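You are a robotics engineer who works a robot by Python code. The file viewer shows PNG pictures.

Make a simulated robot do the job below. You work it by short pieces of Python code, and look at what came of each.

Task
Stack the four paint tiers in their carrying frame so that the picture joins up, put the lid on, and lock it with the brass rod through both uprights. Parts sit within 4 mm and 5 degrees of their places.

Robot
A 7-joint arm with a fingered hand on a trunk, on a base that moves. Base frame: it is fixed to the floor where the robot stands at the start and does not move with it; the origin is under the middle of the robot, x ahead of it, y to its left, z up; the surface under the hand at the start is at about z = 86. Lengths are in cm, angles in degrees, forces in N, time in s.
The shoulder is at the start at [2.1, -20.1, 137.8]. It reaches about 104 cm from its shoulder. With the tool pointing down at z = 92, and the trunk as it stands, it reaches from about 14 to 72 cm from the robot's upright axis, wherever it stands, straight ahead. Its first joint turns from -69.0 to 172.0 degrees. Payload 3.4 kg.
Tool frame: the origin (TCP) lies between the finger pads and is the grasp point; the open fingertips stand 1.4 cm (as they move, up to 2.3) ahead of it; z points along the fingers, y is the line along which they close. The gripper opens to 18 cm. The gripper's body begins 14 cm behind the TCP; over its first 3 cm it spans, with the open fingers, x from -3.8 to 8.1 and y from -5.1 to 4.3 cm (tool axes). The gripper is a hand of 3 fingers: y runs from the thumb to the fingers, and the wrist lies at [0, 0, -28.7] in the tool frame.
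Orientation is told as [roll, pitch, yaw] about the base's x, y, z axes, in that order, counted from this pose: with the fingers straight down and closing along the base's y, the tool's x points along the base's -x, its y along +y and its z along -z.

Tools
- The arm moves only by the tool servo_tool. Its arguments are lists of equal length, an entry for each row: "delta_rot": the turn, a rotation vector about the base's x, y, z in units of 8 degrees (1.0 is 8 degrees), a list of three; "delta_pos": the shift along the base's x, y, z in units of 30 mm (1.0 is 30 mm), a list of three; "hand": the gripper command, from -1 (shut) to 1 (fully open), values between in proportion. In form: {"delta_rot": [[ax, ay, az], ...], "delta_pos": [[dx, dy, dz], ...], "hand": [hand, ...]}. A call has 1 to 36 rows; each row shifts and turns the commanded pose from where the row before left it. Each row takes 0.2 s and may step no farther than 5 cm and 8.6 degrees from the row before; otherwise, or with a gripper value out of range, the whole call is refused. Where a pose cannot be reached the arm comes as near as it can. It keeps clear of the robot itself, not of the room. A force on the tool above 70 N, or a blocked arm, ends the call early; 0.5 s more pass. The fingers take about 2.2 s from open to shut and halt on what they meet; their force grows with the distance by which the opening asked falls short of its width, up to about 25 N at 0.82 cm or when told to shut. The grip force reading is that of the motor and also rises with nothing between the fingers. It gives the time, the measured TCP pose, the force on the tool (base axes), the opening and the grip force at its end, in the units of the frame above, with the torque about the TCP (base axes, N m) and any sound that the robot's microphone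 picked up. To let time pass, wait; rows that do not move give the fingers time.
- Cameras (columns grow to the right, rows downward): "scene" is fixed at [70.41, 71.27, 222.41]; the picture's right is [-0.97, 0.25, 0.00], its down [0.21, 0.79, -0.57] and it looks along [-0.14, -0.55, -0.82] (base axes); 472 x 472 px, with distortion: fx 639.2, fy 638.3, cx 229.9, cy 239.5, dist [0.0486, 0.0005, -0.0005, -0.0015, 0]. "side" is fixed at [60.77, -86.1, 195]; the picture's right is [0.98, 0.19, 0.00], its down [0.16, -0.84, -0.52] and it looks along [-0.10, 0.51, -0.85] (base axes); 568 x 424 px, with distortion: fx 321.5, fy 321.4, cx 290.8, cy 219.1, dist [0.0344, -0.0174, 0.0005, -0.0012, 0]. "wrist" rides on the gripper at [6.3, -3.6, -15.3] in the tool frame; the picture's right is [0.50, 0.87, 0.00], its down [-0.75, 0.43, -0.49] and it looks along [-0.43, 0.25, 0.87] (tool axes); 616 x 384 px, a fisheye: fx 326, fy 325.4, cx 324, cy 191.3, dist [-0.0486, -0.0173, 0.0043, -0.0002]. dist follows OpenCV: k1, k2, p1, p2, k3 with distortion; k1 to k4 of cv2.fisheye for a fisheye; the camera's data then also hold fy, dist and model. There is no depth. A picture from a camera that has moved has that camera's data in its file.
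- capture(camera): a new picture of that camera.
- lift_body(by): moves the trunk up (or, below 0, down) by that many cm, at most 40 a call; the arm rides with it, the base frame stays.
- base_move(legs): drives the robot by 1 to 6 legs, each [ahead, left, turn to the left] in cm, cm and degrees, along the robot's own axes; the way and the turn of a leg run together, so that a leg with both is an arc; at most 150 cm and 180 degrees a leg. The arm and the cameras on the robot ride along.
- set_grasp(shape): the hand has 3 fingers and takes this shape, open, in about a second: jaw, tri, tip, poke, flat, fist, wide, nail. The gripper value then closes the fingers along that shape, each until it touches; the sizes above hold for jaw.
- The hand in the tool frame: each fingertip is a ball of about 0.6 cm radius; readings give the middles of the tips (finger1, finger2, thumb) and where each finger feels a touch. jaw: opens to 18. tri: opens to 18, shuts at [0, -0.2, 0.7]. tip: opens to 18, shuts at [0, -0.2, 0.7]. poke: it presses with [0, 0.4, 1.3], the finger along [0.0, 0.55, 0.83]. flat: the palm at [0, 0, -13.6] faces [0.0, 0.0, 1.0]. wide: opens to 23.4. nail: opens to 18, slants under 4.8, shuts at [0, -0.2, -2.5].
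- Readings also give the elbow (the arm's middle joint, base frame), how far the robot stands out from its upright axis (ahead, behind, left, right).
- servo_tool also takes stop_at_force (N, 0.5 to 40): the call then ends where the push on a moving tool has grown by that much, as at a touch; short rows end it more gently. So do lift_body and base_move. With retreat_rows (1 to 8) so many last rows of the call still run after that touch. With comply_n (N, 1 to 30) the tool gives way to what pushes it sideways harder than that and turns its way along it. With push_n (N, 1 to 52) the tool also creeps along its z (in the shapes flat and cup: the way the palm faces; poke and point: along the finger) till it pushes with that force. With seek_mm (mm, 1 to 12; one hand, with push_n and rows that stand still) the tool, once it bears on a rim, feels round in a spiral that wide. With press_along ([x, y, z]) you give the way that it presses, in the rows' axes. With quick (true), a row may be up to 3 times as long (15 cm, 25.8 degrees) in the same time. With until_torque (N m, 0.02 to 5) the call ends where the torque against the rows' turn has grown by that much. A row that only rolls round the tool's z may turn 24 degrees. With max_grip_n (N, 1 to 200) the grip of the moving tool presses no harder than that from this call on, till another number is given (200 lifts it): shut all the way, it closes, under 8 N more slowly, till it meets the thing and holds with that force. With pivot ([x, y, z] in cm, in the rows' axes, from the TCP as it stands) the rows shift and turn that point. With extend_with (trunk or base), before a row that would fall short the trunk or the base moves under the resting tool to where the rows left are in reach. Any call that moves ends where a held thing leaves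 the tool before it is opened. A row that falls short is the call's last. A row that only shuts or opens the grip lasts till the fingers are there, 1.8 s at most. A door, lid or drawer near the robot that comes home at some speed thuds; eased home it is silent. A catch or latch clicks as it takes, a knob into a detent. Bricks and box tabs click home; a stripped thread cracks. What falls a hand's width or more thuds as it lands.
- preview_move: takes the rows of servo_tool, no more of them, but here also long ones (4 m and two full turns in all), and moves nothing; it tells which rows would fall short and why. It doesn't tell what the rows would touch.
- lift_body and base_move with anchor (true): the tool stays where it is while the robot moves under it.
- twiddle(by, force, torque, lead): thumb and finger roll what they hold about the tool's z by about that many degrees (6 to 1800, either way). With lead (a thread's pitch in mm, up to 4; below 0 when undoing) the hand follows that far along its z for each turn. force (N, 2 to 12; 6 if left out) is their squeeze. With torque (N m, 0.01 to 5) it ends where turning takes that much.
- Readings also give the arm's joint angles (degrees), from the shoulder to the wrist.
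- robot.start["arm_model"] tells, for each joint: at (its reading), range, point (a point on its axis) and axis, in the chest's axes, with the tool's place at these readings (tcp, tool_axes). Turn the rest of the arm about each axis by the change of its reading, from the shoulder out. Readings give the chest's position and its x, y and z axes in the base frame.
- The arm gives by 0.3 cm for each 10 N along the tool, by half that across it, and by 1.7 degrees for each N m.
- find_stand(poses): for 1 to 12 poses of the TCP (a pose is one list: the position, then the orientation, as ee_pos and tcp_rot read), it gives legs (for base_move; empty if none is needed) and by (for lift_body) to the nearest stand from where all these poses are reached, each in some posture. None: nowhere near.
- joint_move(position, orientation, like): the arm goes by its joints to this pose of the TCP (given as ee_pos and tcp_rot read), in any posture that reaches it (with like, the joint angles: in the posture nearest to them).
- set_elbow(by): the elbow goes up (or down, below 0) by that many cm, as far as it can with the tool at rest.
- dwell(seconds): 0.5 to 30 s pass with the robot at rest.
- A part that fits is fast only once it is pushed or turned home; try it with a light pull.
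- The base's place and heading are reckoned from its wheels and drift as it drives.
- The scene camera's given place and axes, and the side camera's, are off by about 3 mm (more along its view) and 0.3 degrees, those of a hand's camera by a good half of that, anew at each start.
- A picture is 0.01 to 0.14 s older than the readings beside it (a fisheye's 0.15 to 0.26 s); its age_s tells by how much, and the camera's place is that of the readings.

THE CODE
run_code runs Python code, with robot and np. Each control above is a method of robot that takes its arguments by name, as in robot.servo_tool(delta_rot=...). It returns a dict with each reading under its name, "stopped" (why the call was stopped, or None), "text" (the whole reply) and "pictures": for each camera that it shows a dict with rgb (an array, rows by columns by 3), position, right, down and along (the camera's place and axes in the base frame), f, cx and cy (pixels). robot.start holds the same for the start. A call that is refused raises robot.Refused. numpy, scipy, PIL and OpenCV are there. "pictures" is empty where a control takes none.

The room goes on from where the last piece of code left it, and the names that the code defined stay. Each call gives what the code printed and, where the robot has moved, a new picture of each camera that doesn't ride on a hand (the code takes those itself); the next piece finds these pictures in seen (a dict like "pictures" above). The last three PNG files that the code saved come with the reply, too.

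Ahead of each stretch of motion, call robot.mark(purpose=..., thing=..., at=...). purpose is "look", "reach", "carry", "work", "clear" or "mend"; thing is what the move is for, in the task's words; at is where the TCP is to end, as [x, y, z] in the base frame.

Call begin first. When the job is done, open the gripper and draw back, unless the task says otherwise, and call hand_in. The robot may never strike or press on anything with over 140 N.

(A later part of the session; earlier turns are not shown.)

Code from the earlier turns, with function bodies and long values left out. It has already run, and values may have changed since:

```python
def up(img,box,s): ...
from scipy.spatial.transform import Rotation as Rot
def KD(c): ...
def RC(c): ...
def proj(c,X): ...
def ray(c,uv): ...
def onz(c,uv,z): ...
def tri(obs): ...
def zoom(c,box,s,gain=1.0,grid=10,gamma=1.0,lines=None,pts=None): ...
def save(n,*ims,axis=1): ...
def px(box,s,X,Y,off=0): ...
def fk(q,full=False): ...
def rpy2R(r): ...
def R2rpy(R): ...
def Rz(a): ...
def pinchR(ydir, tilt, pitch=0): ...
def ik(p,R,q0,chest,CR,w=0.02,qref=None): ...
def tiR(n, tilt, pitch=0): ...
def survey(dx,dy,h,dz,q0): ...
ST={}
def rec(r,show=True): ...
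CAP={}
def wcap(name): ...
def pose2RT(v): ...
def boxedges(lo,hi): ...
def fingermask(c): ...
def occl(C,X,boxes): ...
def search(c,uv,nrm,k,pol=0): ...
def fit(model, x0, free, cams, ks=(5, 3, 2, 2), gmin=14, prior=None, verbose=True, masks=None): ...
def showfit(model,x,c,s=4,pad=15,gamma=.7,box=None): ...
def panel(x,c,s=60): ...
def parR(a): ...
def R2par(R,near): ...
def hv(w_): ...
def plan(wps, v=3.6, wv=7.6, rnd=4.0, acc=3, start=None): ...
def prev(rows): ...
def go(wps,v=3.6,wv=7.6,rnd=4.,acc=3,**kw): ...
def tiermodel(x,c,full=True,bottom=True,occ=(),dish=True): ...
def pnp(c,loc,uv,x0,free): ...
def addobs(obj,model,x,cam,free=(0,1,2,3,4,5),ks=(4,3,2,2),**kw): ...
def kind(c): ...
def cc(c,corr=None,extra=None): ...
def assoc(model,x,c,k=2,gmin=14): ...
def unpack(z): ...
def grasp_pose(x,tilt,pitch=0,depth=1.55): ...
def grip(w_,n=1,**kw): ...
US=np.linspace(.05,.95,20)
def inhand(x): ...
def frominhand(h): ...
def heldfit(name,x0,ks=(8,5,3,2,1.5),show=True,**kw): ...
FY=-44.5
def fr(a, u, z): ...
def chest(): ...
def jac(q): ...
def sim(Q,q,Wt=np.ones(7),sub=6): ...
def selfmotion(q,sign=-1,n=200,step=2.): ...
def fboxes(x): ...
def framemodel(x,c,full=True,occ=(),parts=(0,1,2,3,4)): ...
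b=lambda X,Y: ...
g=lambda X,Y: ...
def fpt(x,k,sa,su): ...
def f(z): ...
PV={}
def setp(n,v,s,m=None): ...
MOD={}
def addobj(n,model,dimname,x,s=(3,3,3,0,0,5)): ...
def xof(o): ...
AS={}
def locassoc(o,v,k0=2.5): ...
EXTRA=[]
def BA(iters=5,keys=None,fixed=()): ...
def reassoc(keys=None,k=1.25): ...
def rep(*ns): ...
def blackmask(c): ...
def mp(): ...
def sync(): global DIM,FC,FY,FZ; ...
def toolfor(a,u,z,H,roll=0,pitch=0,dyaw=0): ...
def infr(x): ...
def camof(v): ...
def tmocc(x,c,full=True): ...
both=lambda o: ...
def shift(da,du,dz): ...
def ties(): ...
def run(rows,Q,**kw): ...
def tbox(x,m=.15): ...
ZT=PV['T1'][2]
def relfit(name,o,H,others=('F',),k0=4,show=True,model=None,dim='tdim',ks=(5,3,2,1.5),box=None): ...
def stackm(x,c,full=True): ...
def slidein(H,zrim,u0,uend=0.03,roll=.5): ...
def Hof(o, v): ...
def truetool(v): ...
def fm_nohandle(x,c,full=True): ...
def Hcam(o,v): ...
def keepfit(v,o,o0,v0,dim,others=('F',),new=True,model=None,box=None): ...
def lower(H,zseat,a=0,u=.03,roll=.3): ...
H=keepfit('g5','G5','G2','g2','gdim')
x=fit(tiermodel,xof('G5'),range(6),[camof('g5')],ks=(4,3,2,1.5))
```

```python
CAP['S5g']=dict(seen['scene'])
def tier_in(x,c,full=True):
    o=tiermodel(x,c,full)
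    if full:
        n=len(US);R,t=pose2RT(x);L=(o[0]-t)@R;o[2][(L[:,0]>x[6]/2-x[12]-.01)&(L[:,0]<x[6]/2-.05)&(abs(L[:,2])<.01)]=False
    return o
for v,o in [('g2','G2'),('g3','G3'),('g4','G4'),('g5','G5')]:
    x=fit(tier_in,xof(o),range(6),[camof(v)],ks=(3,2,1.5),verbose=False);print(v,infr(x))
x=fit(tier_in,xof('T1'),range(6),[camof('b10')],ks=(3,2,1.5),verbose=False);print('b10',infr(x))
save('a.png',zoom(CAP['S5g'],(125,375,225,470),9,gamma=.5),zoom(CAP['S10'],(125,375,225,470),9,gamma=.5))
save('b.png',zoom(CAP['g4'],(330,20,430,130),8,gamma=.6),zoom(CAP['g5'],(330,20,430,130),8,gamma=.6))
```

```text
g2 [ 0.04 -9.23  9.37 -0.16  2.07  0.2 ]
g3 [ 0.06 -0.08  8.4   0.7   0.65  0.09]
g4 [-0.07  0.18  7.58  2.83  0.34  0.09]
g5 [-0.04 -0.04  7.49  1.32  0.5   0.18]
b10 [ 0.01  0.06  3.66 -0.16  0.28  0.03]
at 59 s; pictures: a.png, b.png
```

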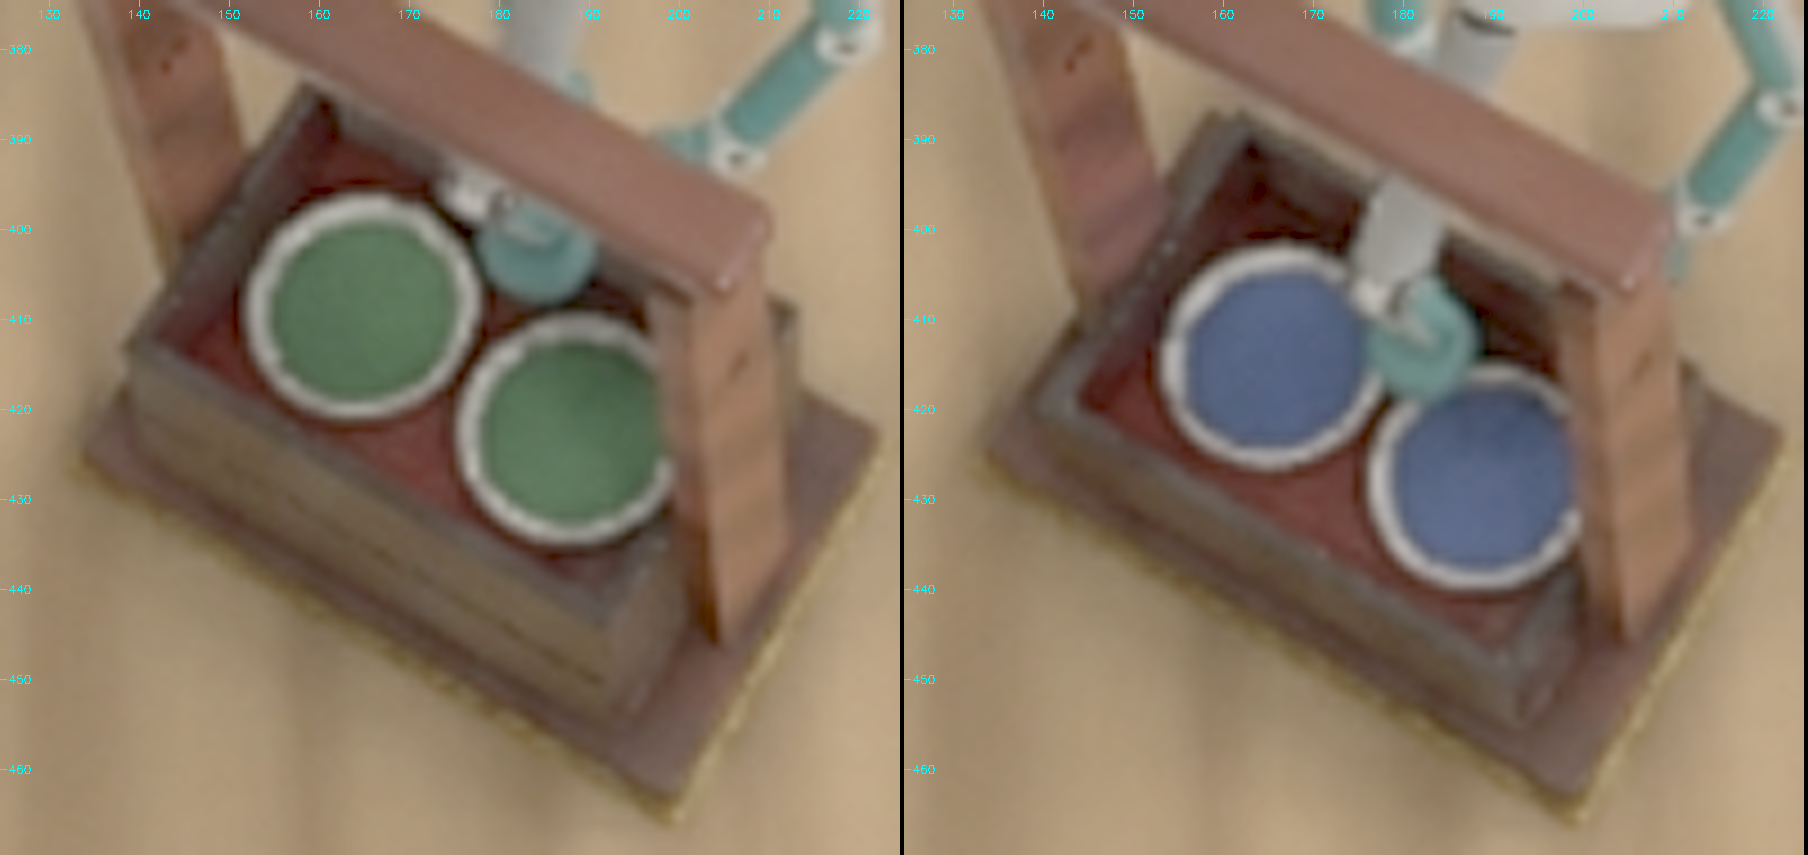

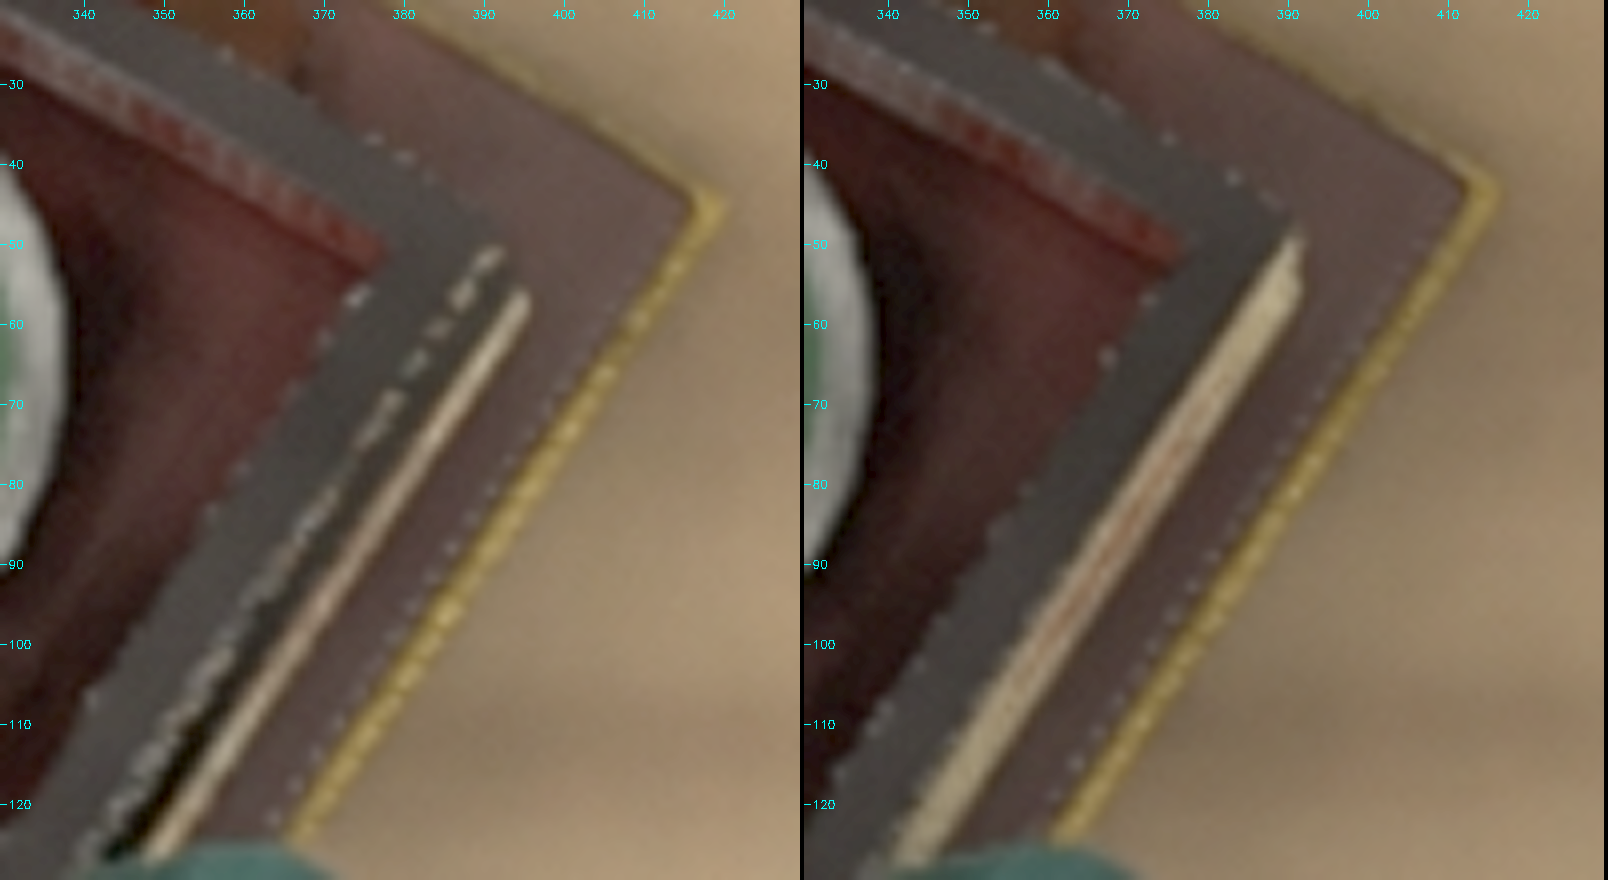

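```python
robot.mark(purpose='clear',thing='green paint tier',at=list(map(float,fr(0,-12,99))))
r=grip(3.4)
def settled(v,o,H,dim):
    H=relfit(v,o,H,dim=dim,model=tier_in,k0=2.5,ks=(3,2,1.5));s=dict(robot.capture(camera='scene')['pictures']['scene']);CAP['S'+v]=s
    save('b.png',zoom(s,(125,365,225,470),9,gamma=.5),zoom(CAP[v],(320,20,430,130),8,gamma=.6));return H
H=settled('g6','T2',H,'gdim')
```

```text
t 60.0 stop None p [66.54, 21.3, 94.13] rpy [-15.7, 1.9, 135.7] F [0.5, 0.3, 0.1] T [0.02, -0.01, 0.0] w 3.4 g 0.0
  tips [[2.0, 1.18, 0.72], [-2.08, 1.05, 0.65], [-0.01, -2.41, 0.78]] q [82.0, -0.7, -78.1, 63.2, -110.7, 81.6, 16.3] elbow [46.25, -16.7, 119.88]
   {'mean force': [0.29, 0.01, -0.3], "joints allow a turn about the tool's z of": [160.0, -190.0]}
BA med 0.153 step 0.014
BA med 0.15 step 0.002
BA med 0.151 step 0.002
tips [[1.64, -5.3, -1.54], [-2.44, -5.19, -1.64], [-0.41, -1.83, -0.7]]
n [95, 39] ex [ 0.06  0.03  0.04 -0.04  0.05  0.02] [0.02 0.03 0.05 0.07 0.05 0.06]
REL [-0.02 -0.    7.38 -0.38  0.85  0.18]
at 60 s; pictures: scene, side, a.png, b.png
```

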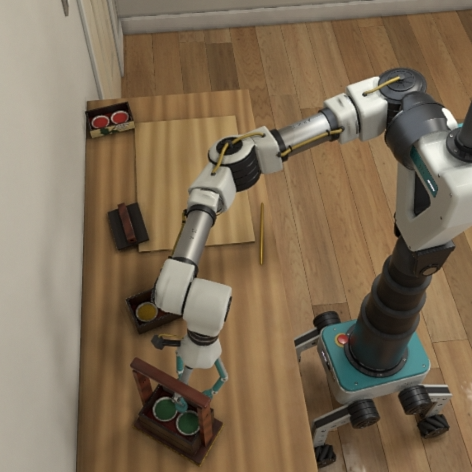

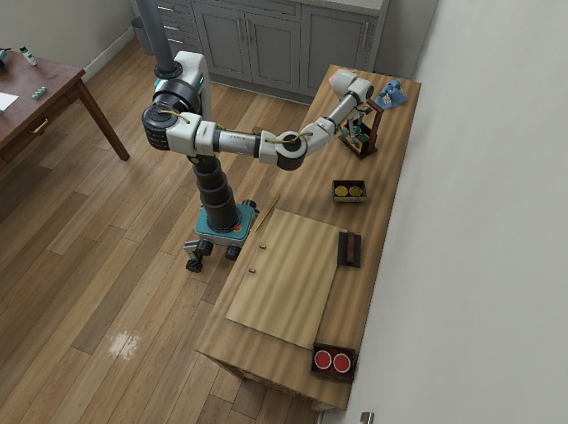

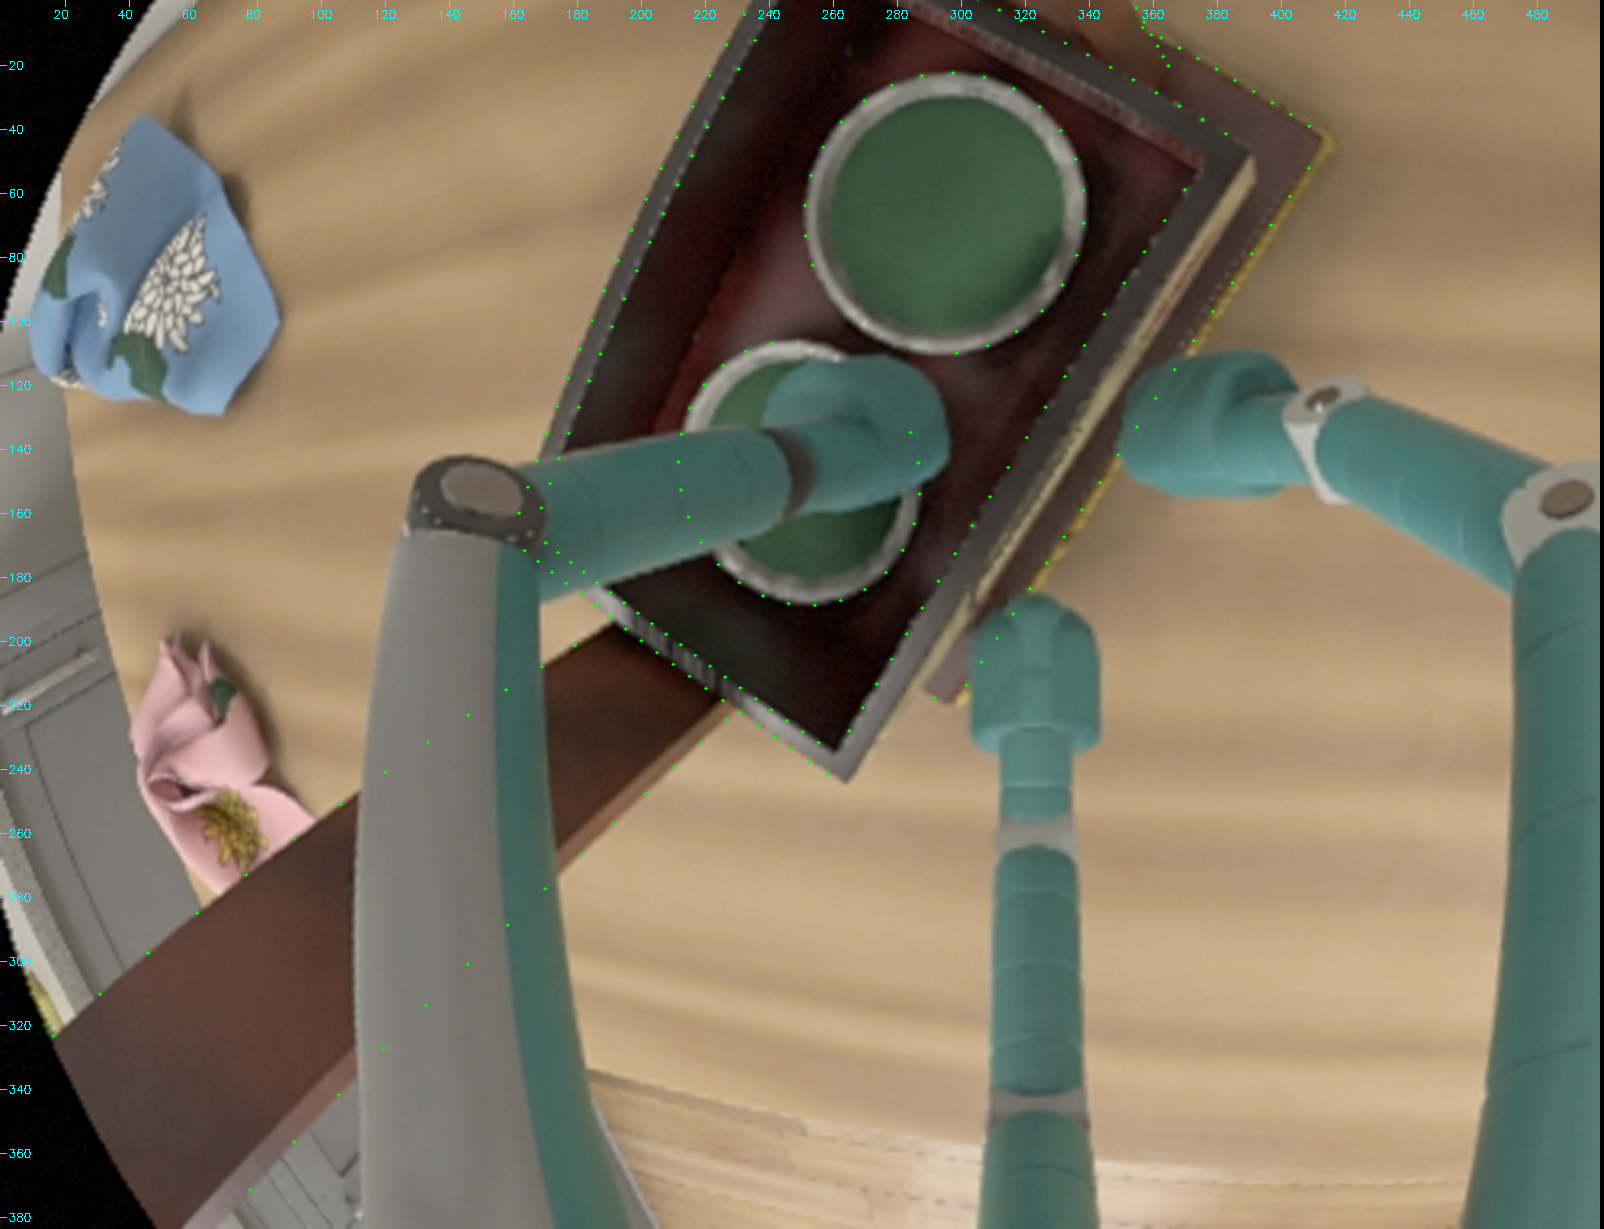

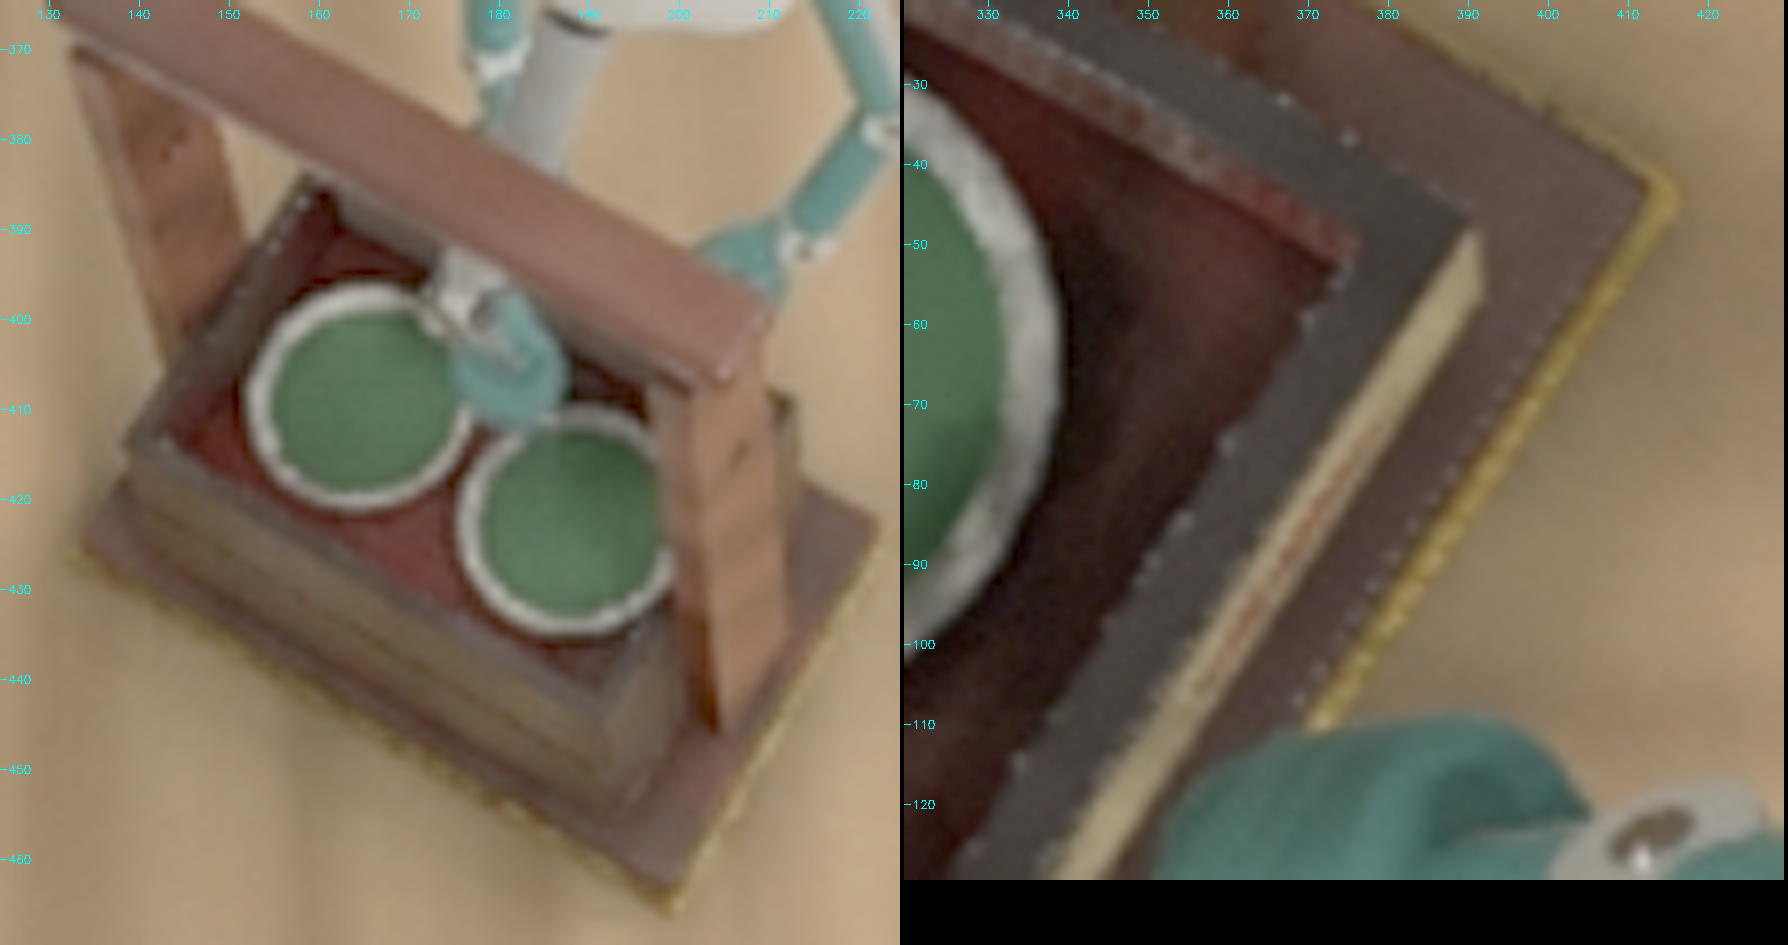

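```python
def toolray(v,uv):
    c=camof(v);c0=CAP[v];d=ray(cc(c0),uv)[0]@c0['tR'];o=(cc(c0)['position']-c0['tp'])@c0['tR'];return o,d
for v,uv,nm in [('g3',(171.5,159),'thumb PIP shut'),('g6',(150,152),'thumb PIP 3.4'),('b1',(143,151),'thumb PIP 4.2'),('s1',(105.5,146.5),'thumb PIP open')]:
    o,d=toolray(v,uv);print(nm,o+d*(.68-o[0])/d[0])
nn=np.array([.5,-.866,0])
for v,uv,nm in [('g3',(459,166.5),'f1 PIP shut'),('g3',(383.5,140),'f1 DIP shut'),('g6',(490,155.5),'f1 PIP 3.4'),('g6',(413,124),'f1 DIP 3.4'),('s1',(540,146.5),'f1 PIP open'),('s1',(505,89),'f1 DIP open')]:
    o,d=toolray(v,uv);X=o+d*(.66-o@nn)/(d@nn);print(nm,'r',X@[.866,.5,0],'z',X[2])
PV['T2'][3:5]=0;MOD['T2']=(stackm,'gdim');AS.pop(('T2','g6'),None);ZT=PV['T2'][2]
pg,Rg=grasp_pose(xof('R'),15,pitch=-7,depth=1.45);ag=R2par(Rg,92);print(pg,ag)
pre=pg-5.5*Rg[:,2]
W_=[(shift(0,-.6,3.8),None,None),(shift(0,-11,4.5),(218,-15,0),3.8),((58,-28,101),(135,-15,-4),None),(pre+[-2,5,3],ag+[6,0,0],None),(pre,ag,None)]
rows,Q=plan(W_,rnd=[1.5,6,12,3],v=4.2,acc=3);prev(rows);print(sim(Q,ST['q'])[::3].round().astype(int))
```

```text
thumb PIP shut [ 0.68 -5.78 -6.89]
thumb PIP 3.4 [ 0.68 -6.2  -7.37]
thumb PIP 4.2 [ 0.68 -6.55 -7.45]
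thumb PIP open [ 0.68 -7.88 -7.95]
f1 PIP shut r 5.170255975846605 z -6.767984113820029
f1 DIP shut r 3.3360887214456274 z -2.228099763995962
f1 PIP 3.4 r 6.170034260369671 z -7.596617064129929
f1 DIP 3.4 r 4.854041478141718 z -2.914207230347907
f1 PIP open r 7.856176952567511 z -7.881227984563501
f1 DIP open r 9.412856891086065 z -3.0626942861103554
[ 70.08 -65.    88.8 ] [ 92.64 -15.    -7.  ]
26 rows: every row is in reach
fingertips at the last pose, as now bent (base frame): [[67.3, -62.9, 92.9], [71.3, -62.7, 93.4], [69.4, -66.2, 94.0]]
[[  82   -1  -78   63 -111   82   16]
 [  84    4  -76   73 -109   86   23]
 [  83   20  -75   96 -108   92   46]
 [  82   33  -72  105 -108   96   64]
 [  81   46  -70  110 -108   98   78]
 [  79   59  -67  109 -107   98   86]
 [  77   67  -66   99 -109   95   87]
 [  76   68  -66   82 -111   90   83]
 [  77   63  -66   59 -114   85   78]]
at 60 s; pictures: scene, side
```

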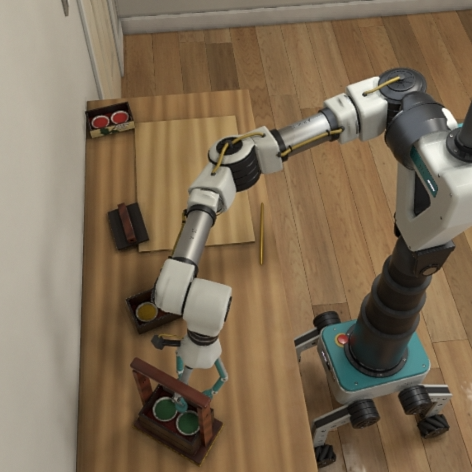

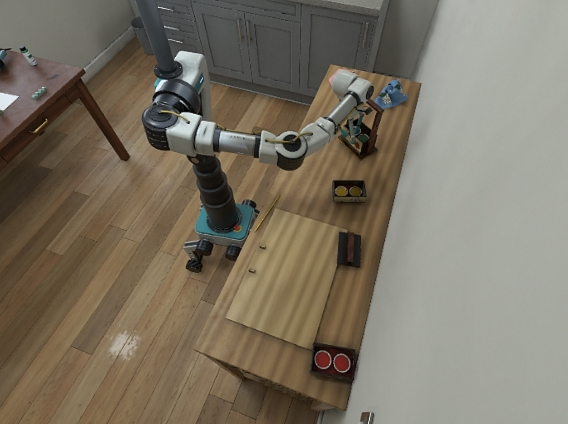

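```python
pg,Rg=grasp_pose(xof('R'),18,pitch=-7,depth=1.45);ag=R2par(Rg,92);pre=pg-5.5*Rg[:,2]
W_=[(shift(0,-.6,3.6),None,None),(shift(0,-11,4.3),(218,-15,0),3.8),((58,-28,101),(135,-16,-4),None),(pre+[-2,5,3],ag+[6,0,0],None),(pre,ag,None)]
rows,Q=plan(W_,rnd=[1.5,6,12,3],v=4.0,acc=3)
robot.mark(purpose='reach',thing='red paint tier (third of the picture)',at=list(map(float,pg)))
r=run(rows,Q)
c=wcap('r0');c['xm']=blackmask(c)[0]
locassoc('R','r0',4)
for i in range(3): BA(3);reassoc(k=1.75 if i<2 else 1.25)
BA(3);rep('wrist','rdim','ydim','F','R','ex_r0');sync()
save('a.png',showfit(tiermodel,xof('R'),camof('r0'),2.6,box=(0,0,616,384)))
save('b.png',zoom(seen['side'],(325,100,395,165),14,gamma=.6))
```

```text
t 66.6 stop None p [69.12, -63.35, 94.01] rpy [-17.6, -6.8, 3.2] F [-0.3, -0.1, 0.3] T [0.02, 0.0, -0.01] w 3.78 g 0.0
  tips [[2.19, 1.19, 0.73], [-2.22, 1.32, 0.69], [0.0, -2.48, 0.75]] q [76.2, 60.7, -64.6, 54.6, -119.3, 84.9, 79.7] elbow [29.48, -52.26, 121.13]
   {"joints allow a turn about the tool's z of": [90.0, -250.0]}
  err [-0.24 -0.05  0.04] [0.56 0.4  0.2 ] meas-cmd [-0.25  0.06 -0.01]
BA med 0.142 step 0.049
BA med 0.142 step 0.016
BA med 0.142 step 0.006
BA med 0.14 step 0.01
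wrist [ 0.    0.09  0.02  0.23 -0.17 -0.08] sd [0.05 0.07 0.12 0.04 0.05 0.05]
rdim [12.9   8.44  2.96  2.89  2.61  1.49  0.48] sd [0.02 0.01 0.11 0.01 0.01 0.03 0.01]
ydim [12.9   8.43  3.35  2.89  2.61  1.89  0.48] sd [0.02 0.01 0.03 0.01 0.01 0.03 0.01]
F [ 69.94  24.15  87.28   0.     0.   -44.4 ] sd [0.05 0.05 0.15 0.   0.   0.08]
R [ 70.36 -69.42  89.59   0.     0.   182.74] sd [0.05 0.06 0.15 0.   0.   0.17]
ex_r0 [-0.01 -0.03 -0.01  0.03 -0.07 -0.01] sd [0.06 0.06 0.05 0.09 0.09 0.1 ]
at 67 s; pictures: scene, side, a.png, b.png
```

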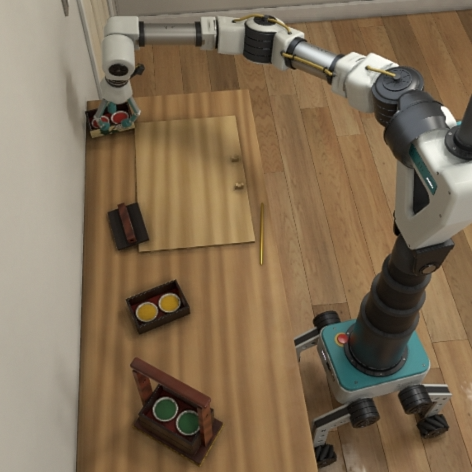

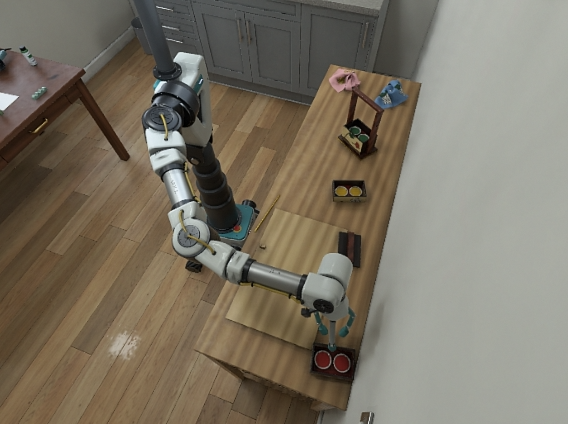

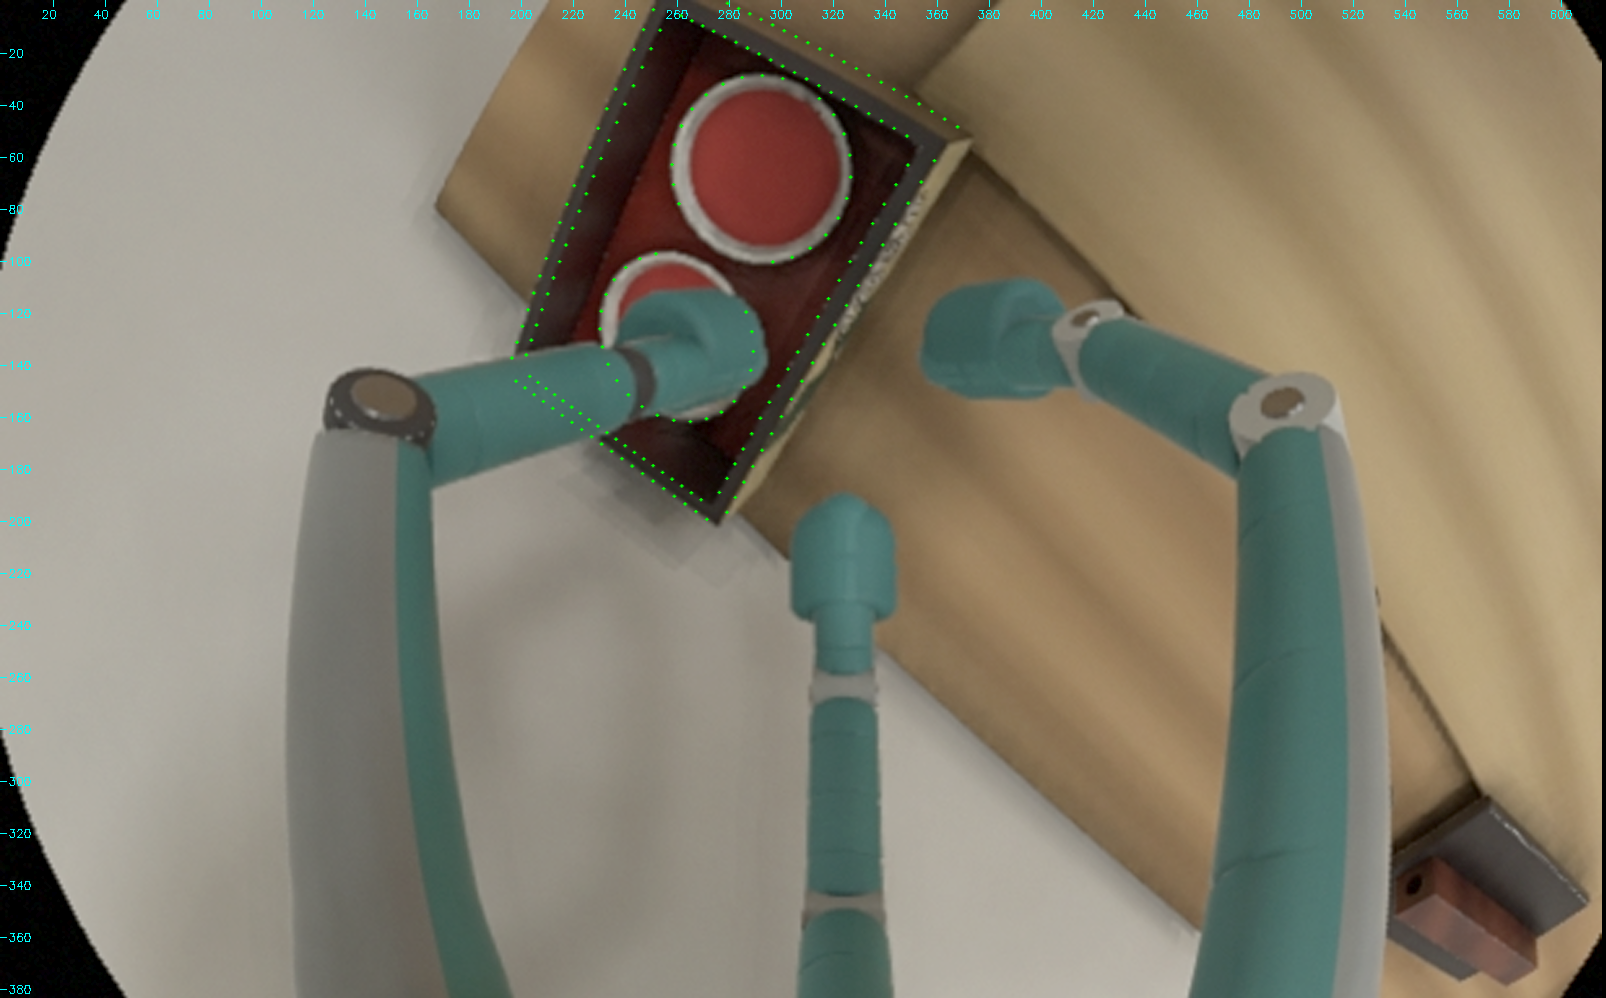

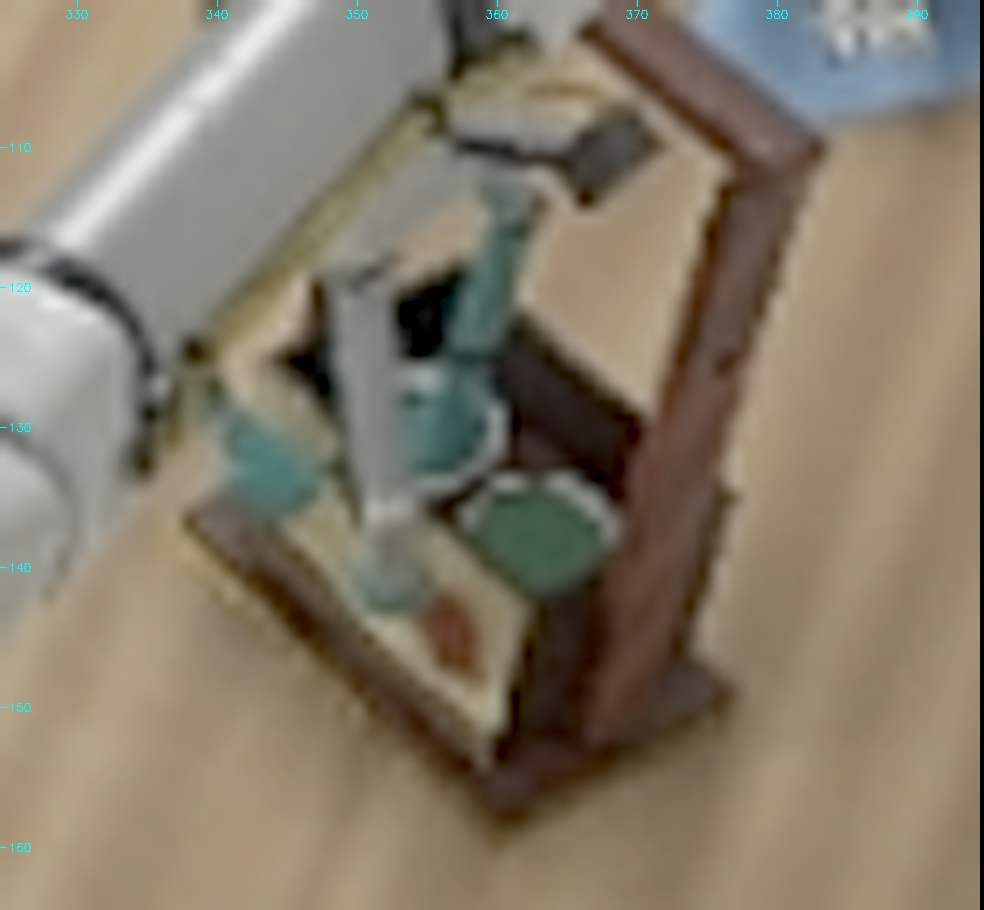

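```python
ZT=FZ+7.38;PV['T2'][:3]=fr(-.02,0,ZT);PV['T2'][5]=FY+.1
pg,Rg=grasp_pose(xof('R'),18,pitch=-7,depth=1.45);lag=ST['p']-ST['cp']
r=go([(pg-2.5*Rg[:,2]+lag,None,None),(pg+lag,None,None)],v=1.5,acc=2)
r=grip(0,max_grip_n=6.5)
def hfit(name,x0,dim,ks=(5,3,2,1.5),show=True):
    c=wcap(name);m,g_=blackmask(c);c['xm']=m|g_;c=cc(c);x=fit(tier_in,np.r_[x0[:6],PV[dim]],range(6),[c],ks=ks)
    R,t=pose2RT(x);print('tips in tier',((ST['p']+c['tips']@ST['R'].T-t)@R).round(2).tolist())
    if show: save('a.png',showfit(tier_in,x,c,2.6,box=(0,0,616,384)))
    return x
x=hfit('r1',xof('R'),'rdim');H=inhand(x)
if r['touch'][2] is not None:
    robot.mark(purpose='carry',thing='red paint tier onto the green one in the frame',at=list(map(float,fr(0,-4.4,97))))
    r=go([(ST['p']+[-.4,.1,3],None,None),(ST['p']+[-3,2,7],None,None)],v=1.6,acc=2,rnd=1.5)
    x=hfit('r2',frominhand(H),'rdim',ks=(10,6,3,2,1.5));H=inhand(x)
```

```text
t 68.2 stop None p [69.98, -64.91, 88.72] rpy [-17.6, -6.8, 3.0] F [-0.7, -1.2, 0.5] T [-0.03, -0.01, 0.0] w 3.78 g 0.0
  tips [[2.19, 1.19, 0.73], [-2.22, 1.32, 0.69], [0.0, -2.48, 0.75]] q [72.5, 57.9, -64.6, 47.4, -119.1, 78.4, 77.0] elbow [30.43, -51.47, 119.36]
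   {"joints allow a turn about the tool's z of": [100.0, -250.0]}
  err [ 0.15 -0.01  0.02] [-0.2  0.  -0. ] meas-cmd [-0.1   0.05  0.01]
t 70.0 stop None p [70.01, -64.88, 88.71] rpy [-17.6, -6.9, 3.1] F [0.1, 0.3, -0.5] T [0.01, -0.01, 0.0] w 0.47 g 5.8
  tips [[0.51, 0.4, 0.81], [-0.58, 0.45, 0.72], [-0.03, -1.34, 0.7]] q [72.4, 57.9, -64.6, 47.4, -119.1, 78.4, 77.1] elbow [30.43, -51.47, 119.36]
   {'mean force': [-0.11, 0.12, 0.21], 'touch': [None, None, [-0.02, -0.84, 0.6]], "joints allow a turn about the tool's z of": [100.0, -250.0]}
fit [ 70.45 -69.29  89.64  -0.61  -1.89 182.29  12.9    8.44   2.96   2.89   2.61   1.49   0.48] n 87 med 0.15
tips in tier [[0.6, -4.53, -1.95], [-0.46, -4.63, -1.71], [0.14, -2.92, -1.22]]
t 72.1 stop None p [66.98, -62.88, 95.6] rpy [-17.6, -6.9, 3.1] F [-0.1, -0.9, -2.0] T [0.04, 0.03, -0.02] w 0.43 g 6.2
  tips [[0.46, 0.37, 0.69], [-0.54, 0.36, 0.64], [0.0, -1.15, 0.69]] q [76.2, 64.7, -65.3, 61.3, -117.6, 86.6, 82.3] elbow [27.37, -53.68, 122.1]
   {'touch': [None, None, [0.05, -0.84, 0.6]], "joints allow a turn about the tool's z of": [90.0, -250.0]}
  err [-0.03 -0.   -0.11] [0. 0. 0.] meas-cmd [-0.1   0.08 -0.11]
fit [  67.33  -67.76   96.53   -0.3    -2.31 -179.71   12.9     8.44    2.96    2.89    2.61    1.49    0.48] n 115 med 0.16
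tips in tier [[0.62, -5.0, -1.8], [-0.36, -5.05, -1.59], [0.17, -3.57, -1.27]]
at 72 s; pictures: scene, side, a.png
```

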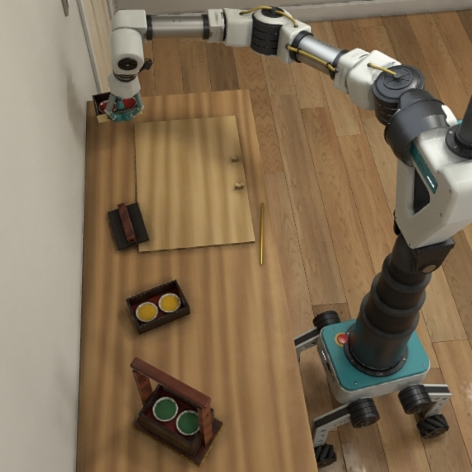

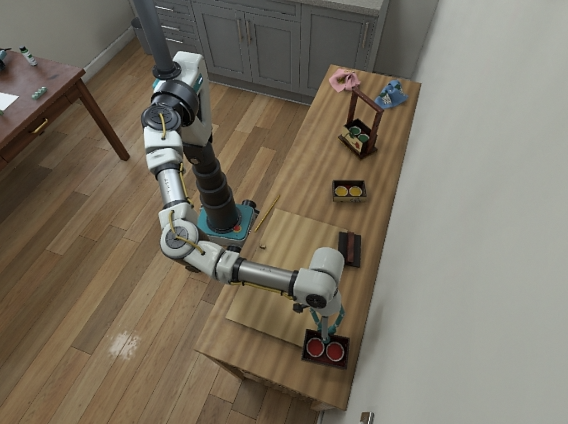

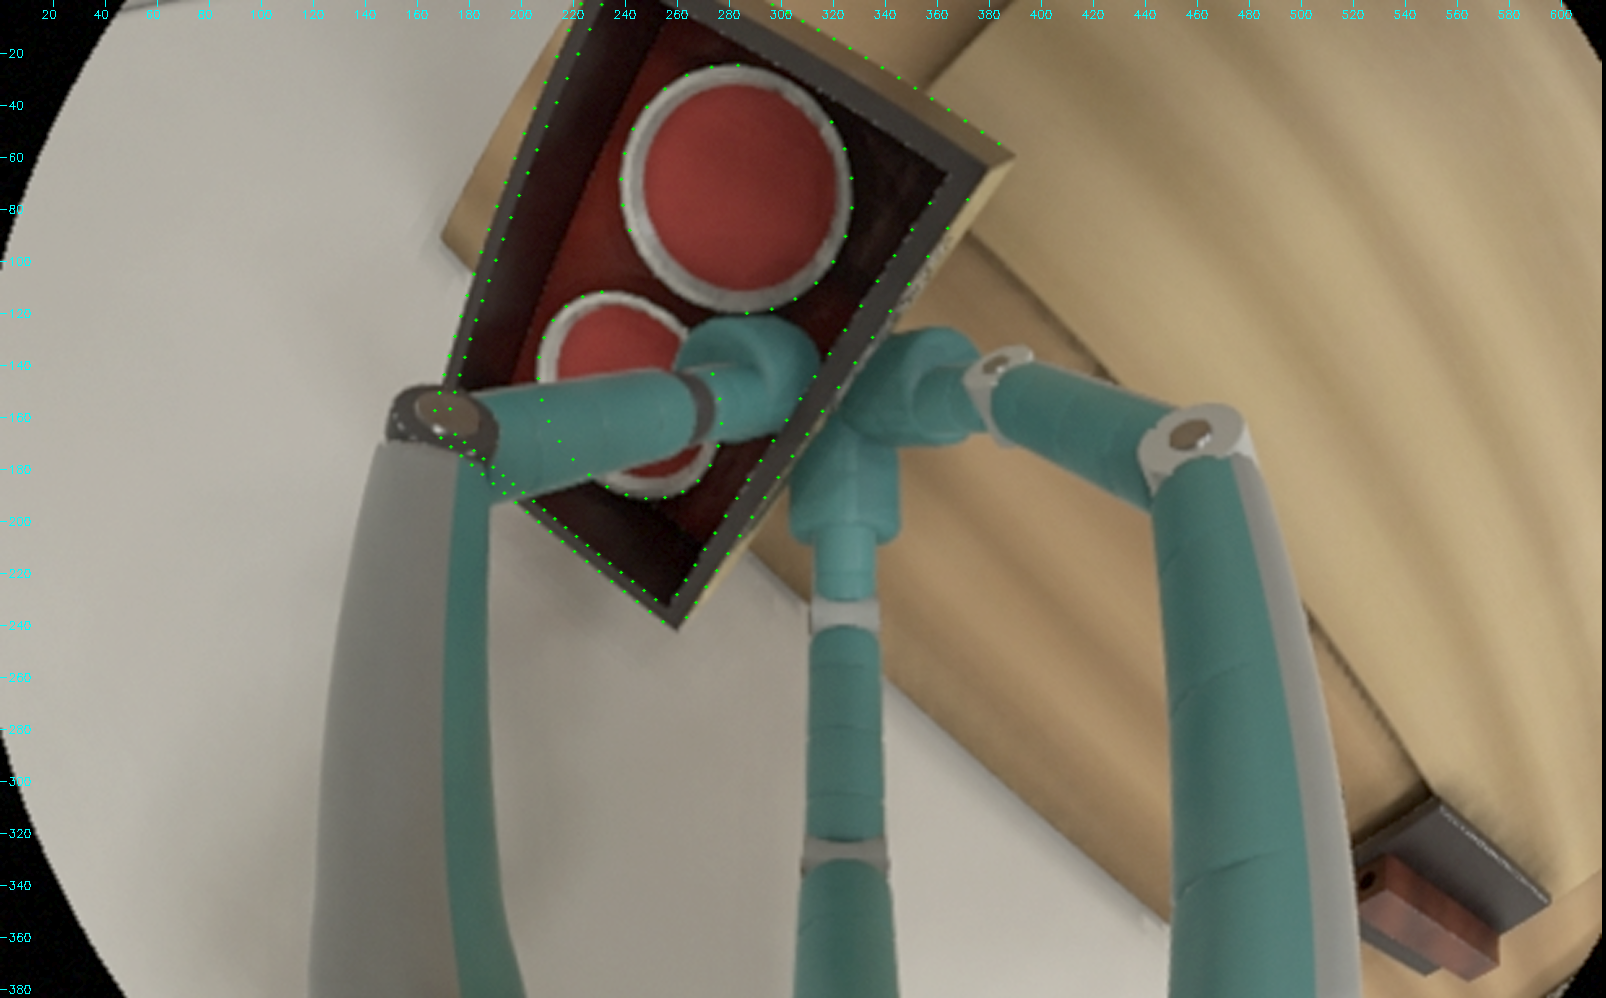

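```python
for v in ['b6','b7','b8','g1','g2','g3','r0','r1','r2']:
    c=CAP[v];print(v,(c['position']-c['tp'])@c['tR'],np.degrees(Rot.from_matrix(RC(c)@c['tR']@(RC(CAP['start'])@CAP['start']['tR']).T).as_rotvec()))
def tier_in(x,c,full=True):
    o=tiermodel(x,c,full)
    if full:
        R,t=pose2RT(x);L=(o[0]-t)@R;C=(c['position']-t)@R
        if C[0]<x[6]/2+.3: o[2][(L[:,0]>x[6]/2-x[12]-.01)&(L[:,0]<x[6]/2-.05)&(abs(L[:,2])<.01)]=False
        if C[0]>x[6]/2+1: o[2][(L[:,0]>x[6]/2-.01)&(abs(L[:,2])<.01)&(abs(L[:,1])<x[7]/2-.05)]=True
    return o
c=cc(CAP['r2'])
x=fit(tier_in,x,[0,1,2,3,4,5,8,11],[c],ks=(3,2,1.5));save('a.png',showfit(tier_in,x,c,5))
```

```text
b6 [  6.37  -3.47 -15.37] [-0.1  -0.03 -0.01]
b7 [  6.2   -3.53 -15.45] [-0.12  0.04  0.08]
b8 [  6.31  -3.47 -15.39] [-0.07  0.08 -0.05]
g1 [  6.21  -3.63 -15.32] [-0.13 -0.05  0.04]
g2 [  6.24  -3.61 -15.41] [-0.19 -0.02  0.03]
g3 [  6.22  -3.64 -15.22] [-0.16  0.16  0.11]
r0 [  6.34  -3.62 -15.37] [-0.08  0.16 -0.06]
r1 [  6.27  -3.47 -15.43] [-0.17 -0.01  0.08]
r2 [  6.28  -3.84 -15.27] [-0.18  0.14  0.1 ]
fit [  67.32  -67.76   96.51   -0.2    -2.07 -179.64   12.9     8.44    3.01    2.89    2.61    1.47    0.48] n 141 med 0.14
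at 72 s; pictures: a.png
```

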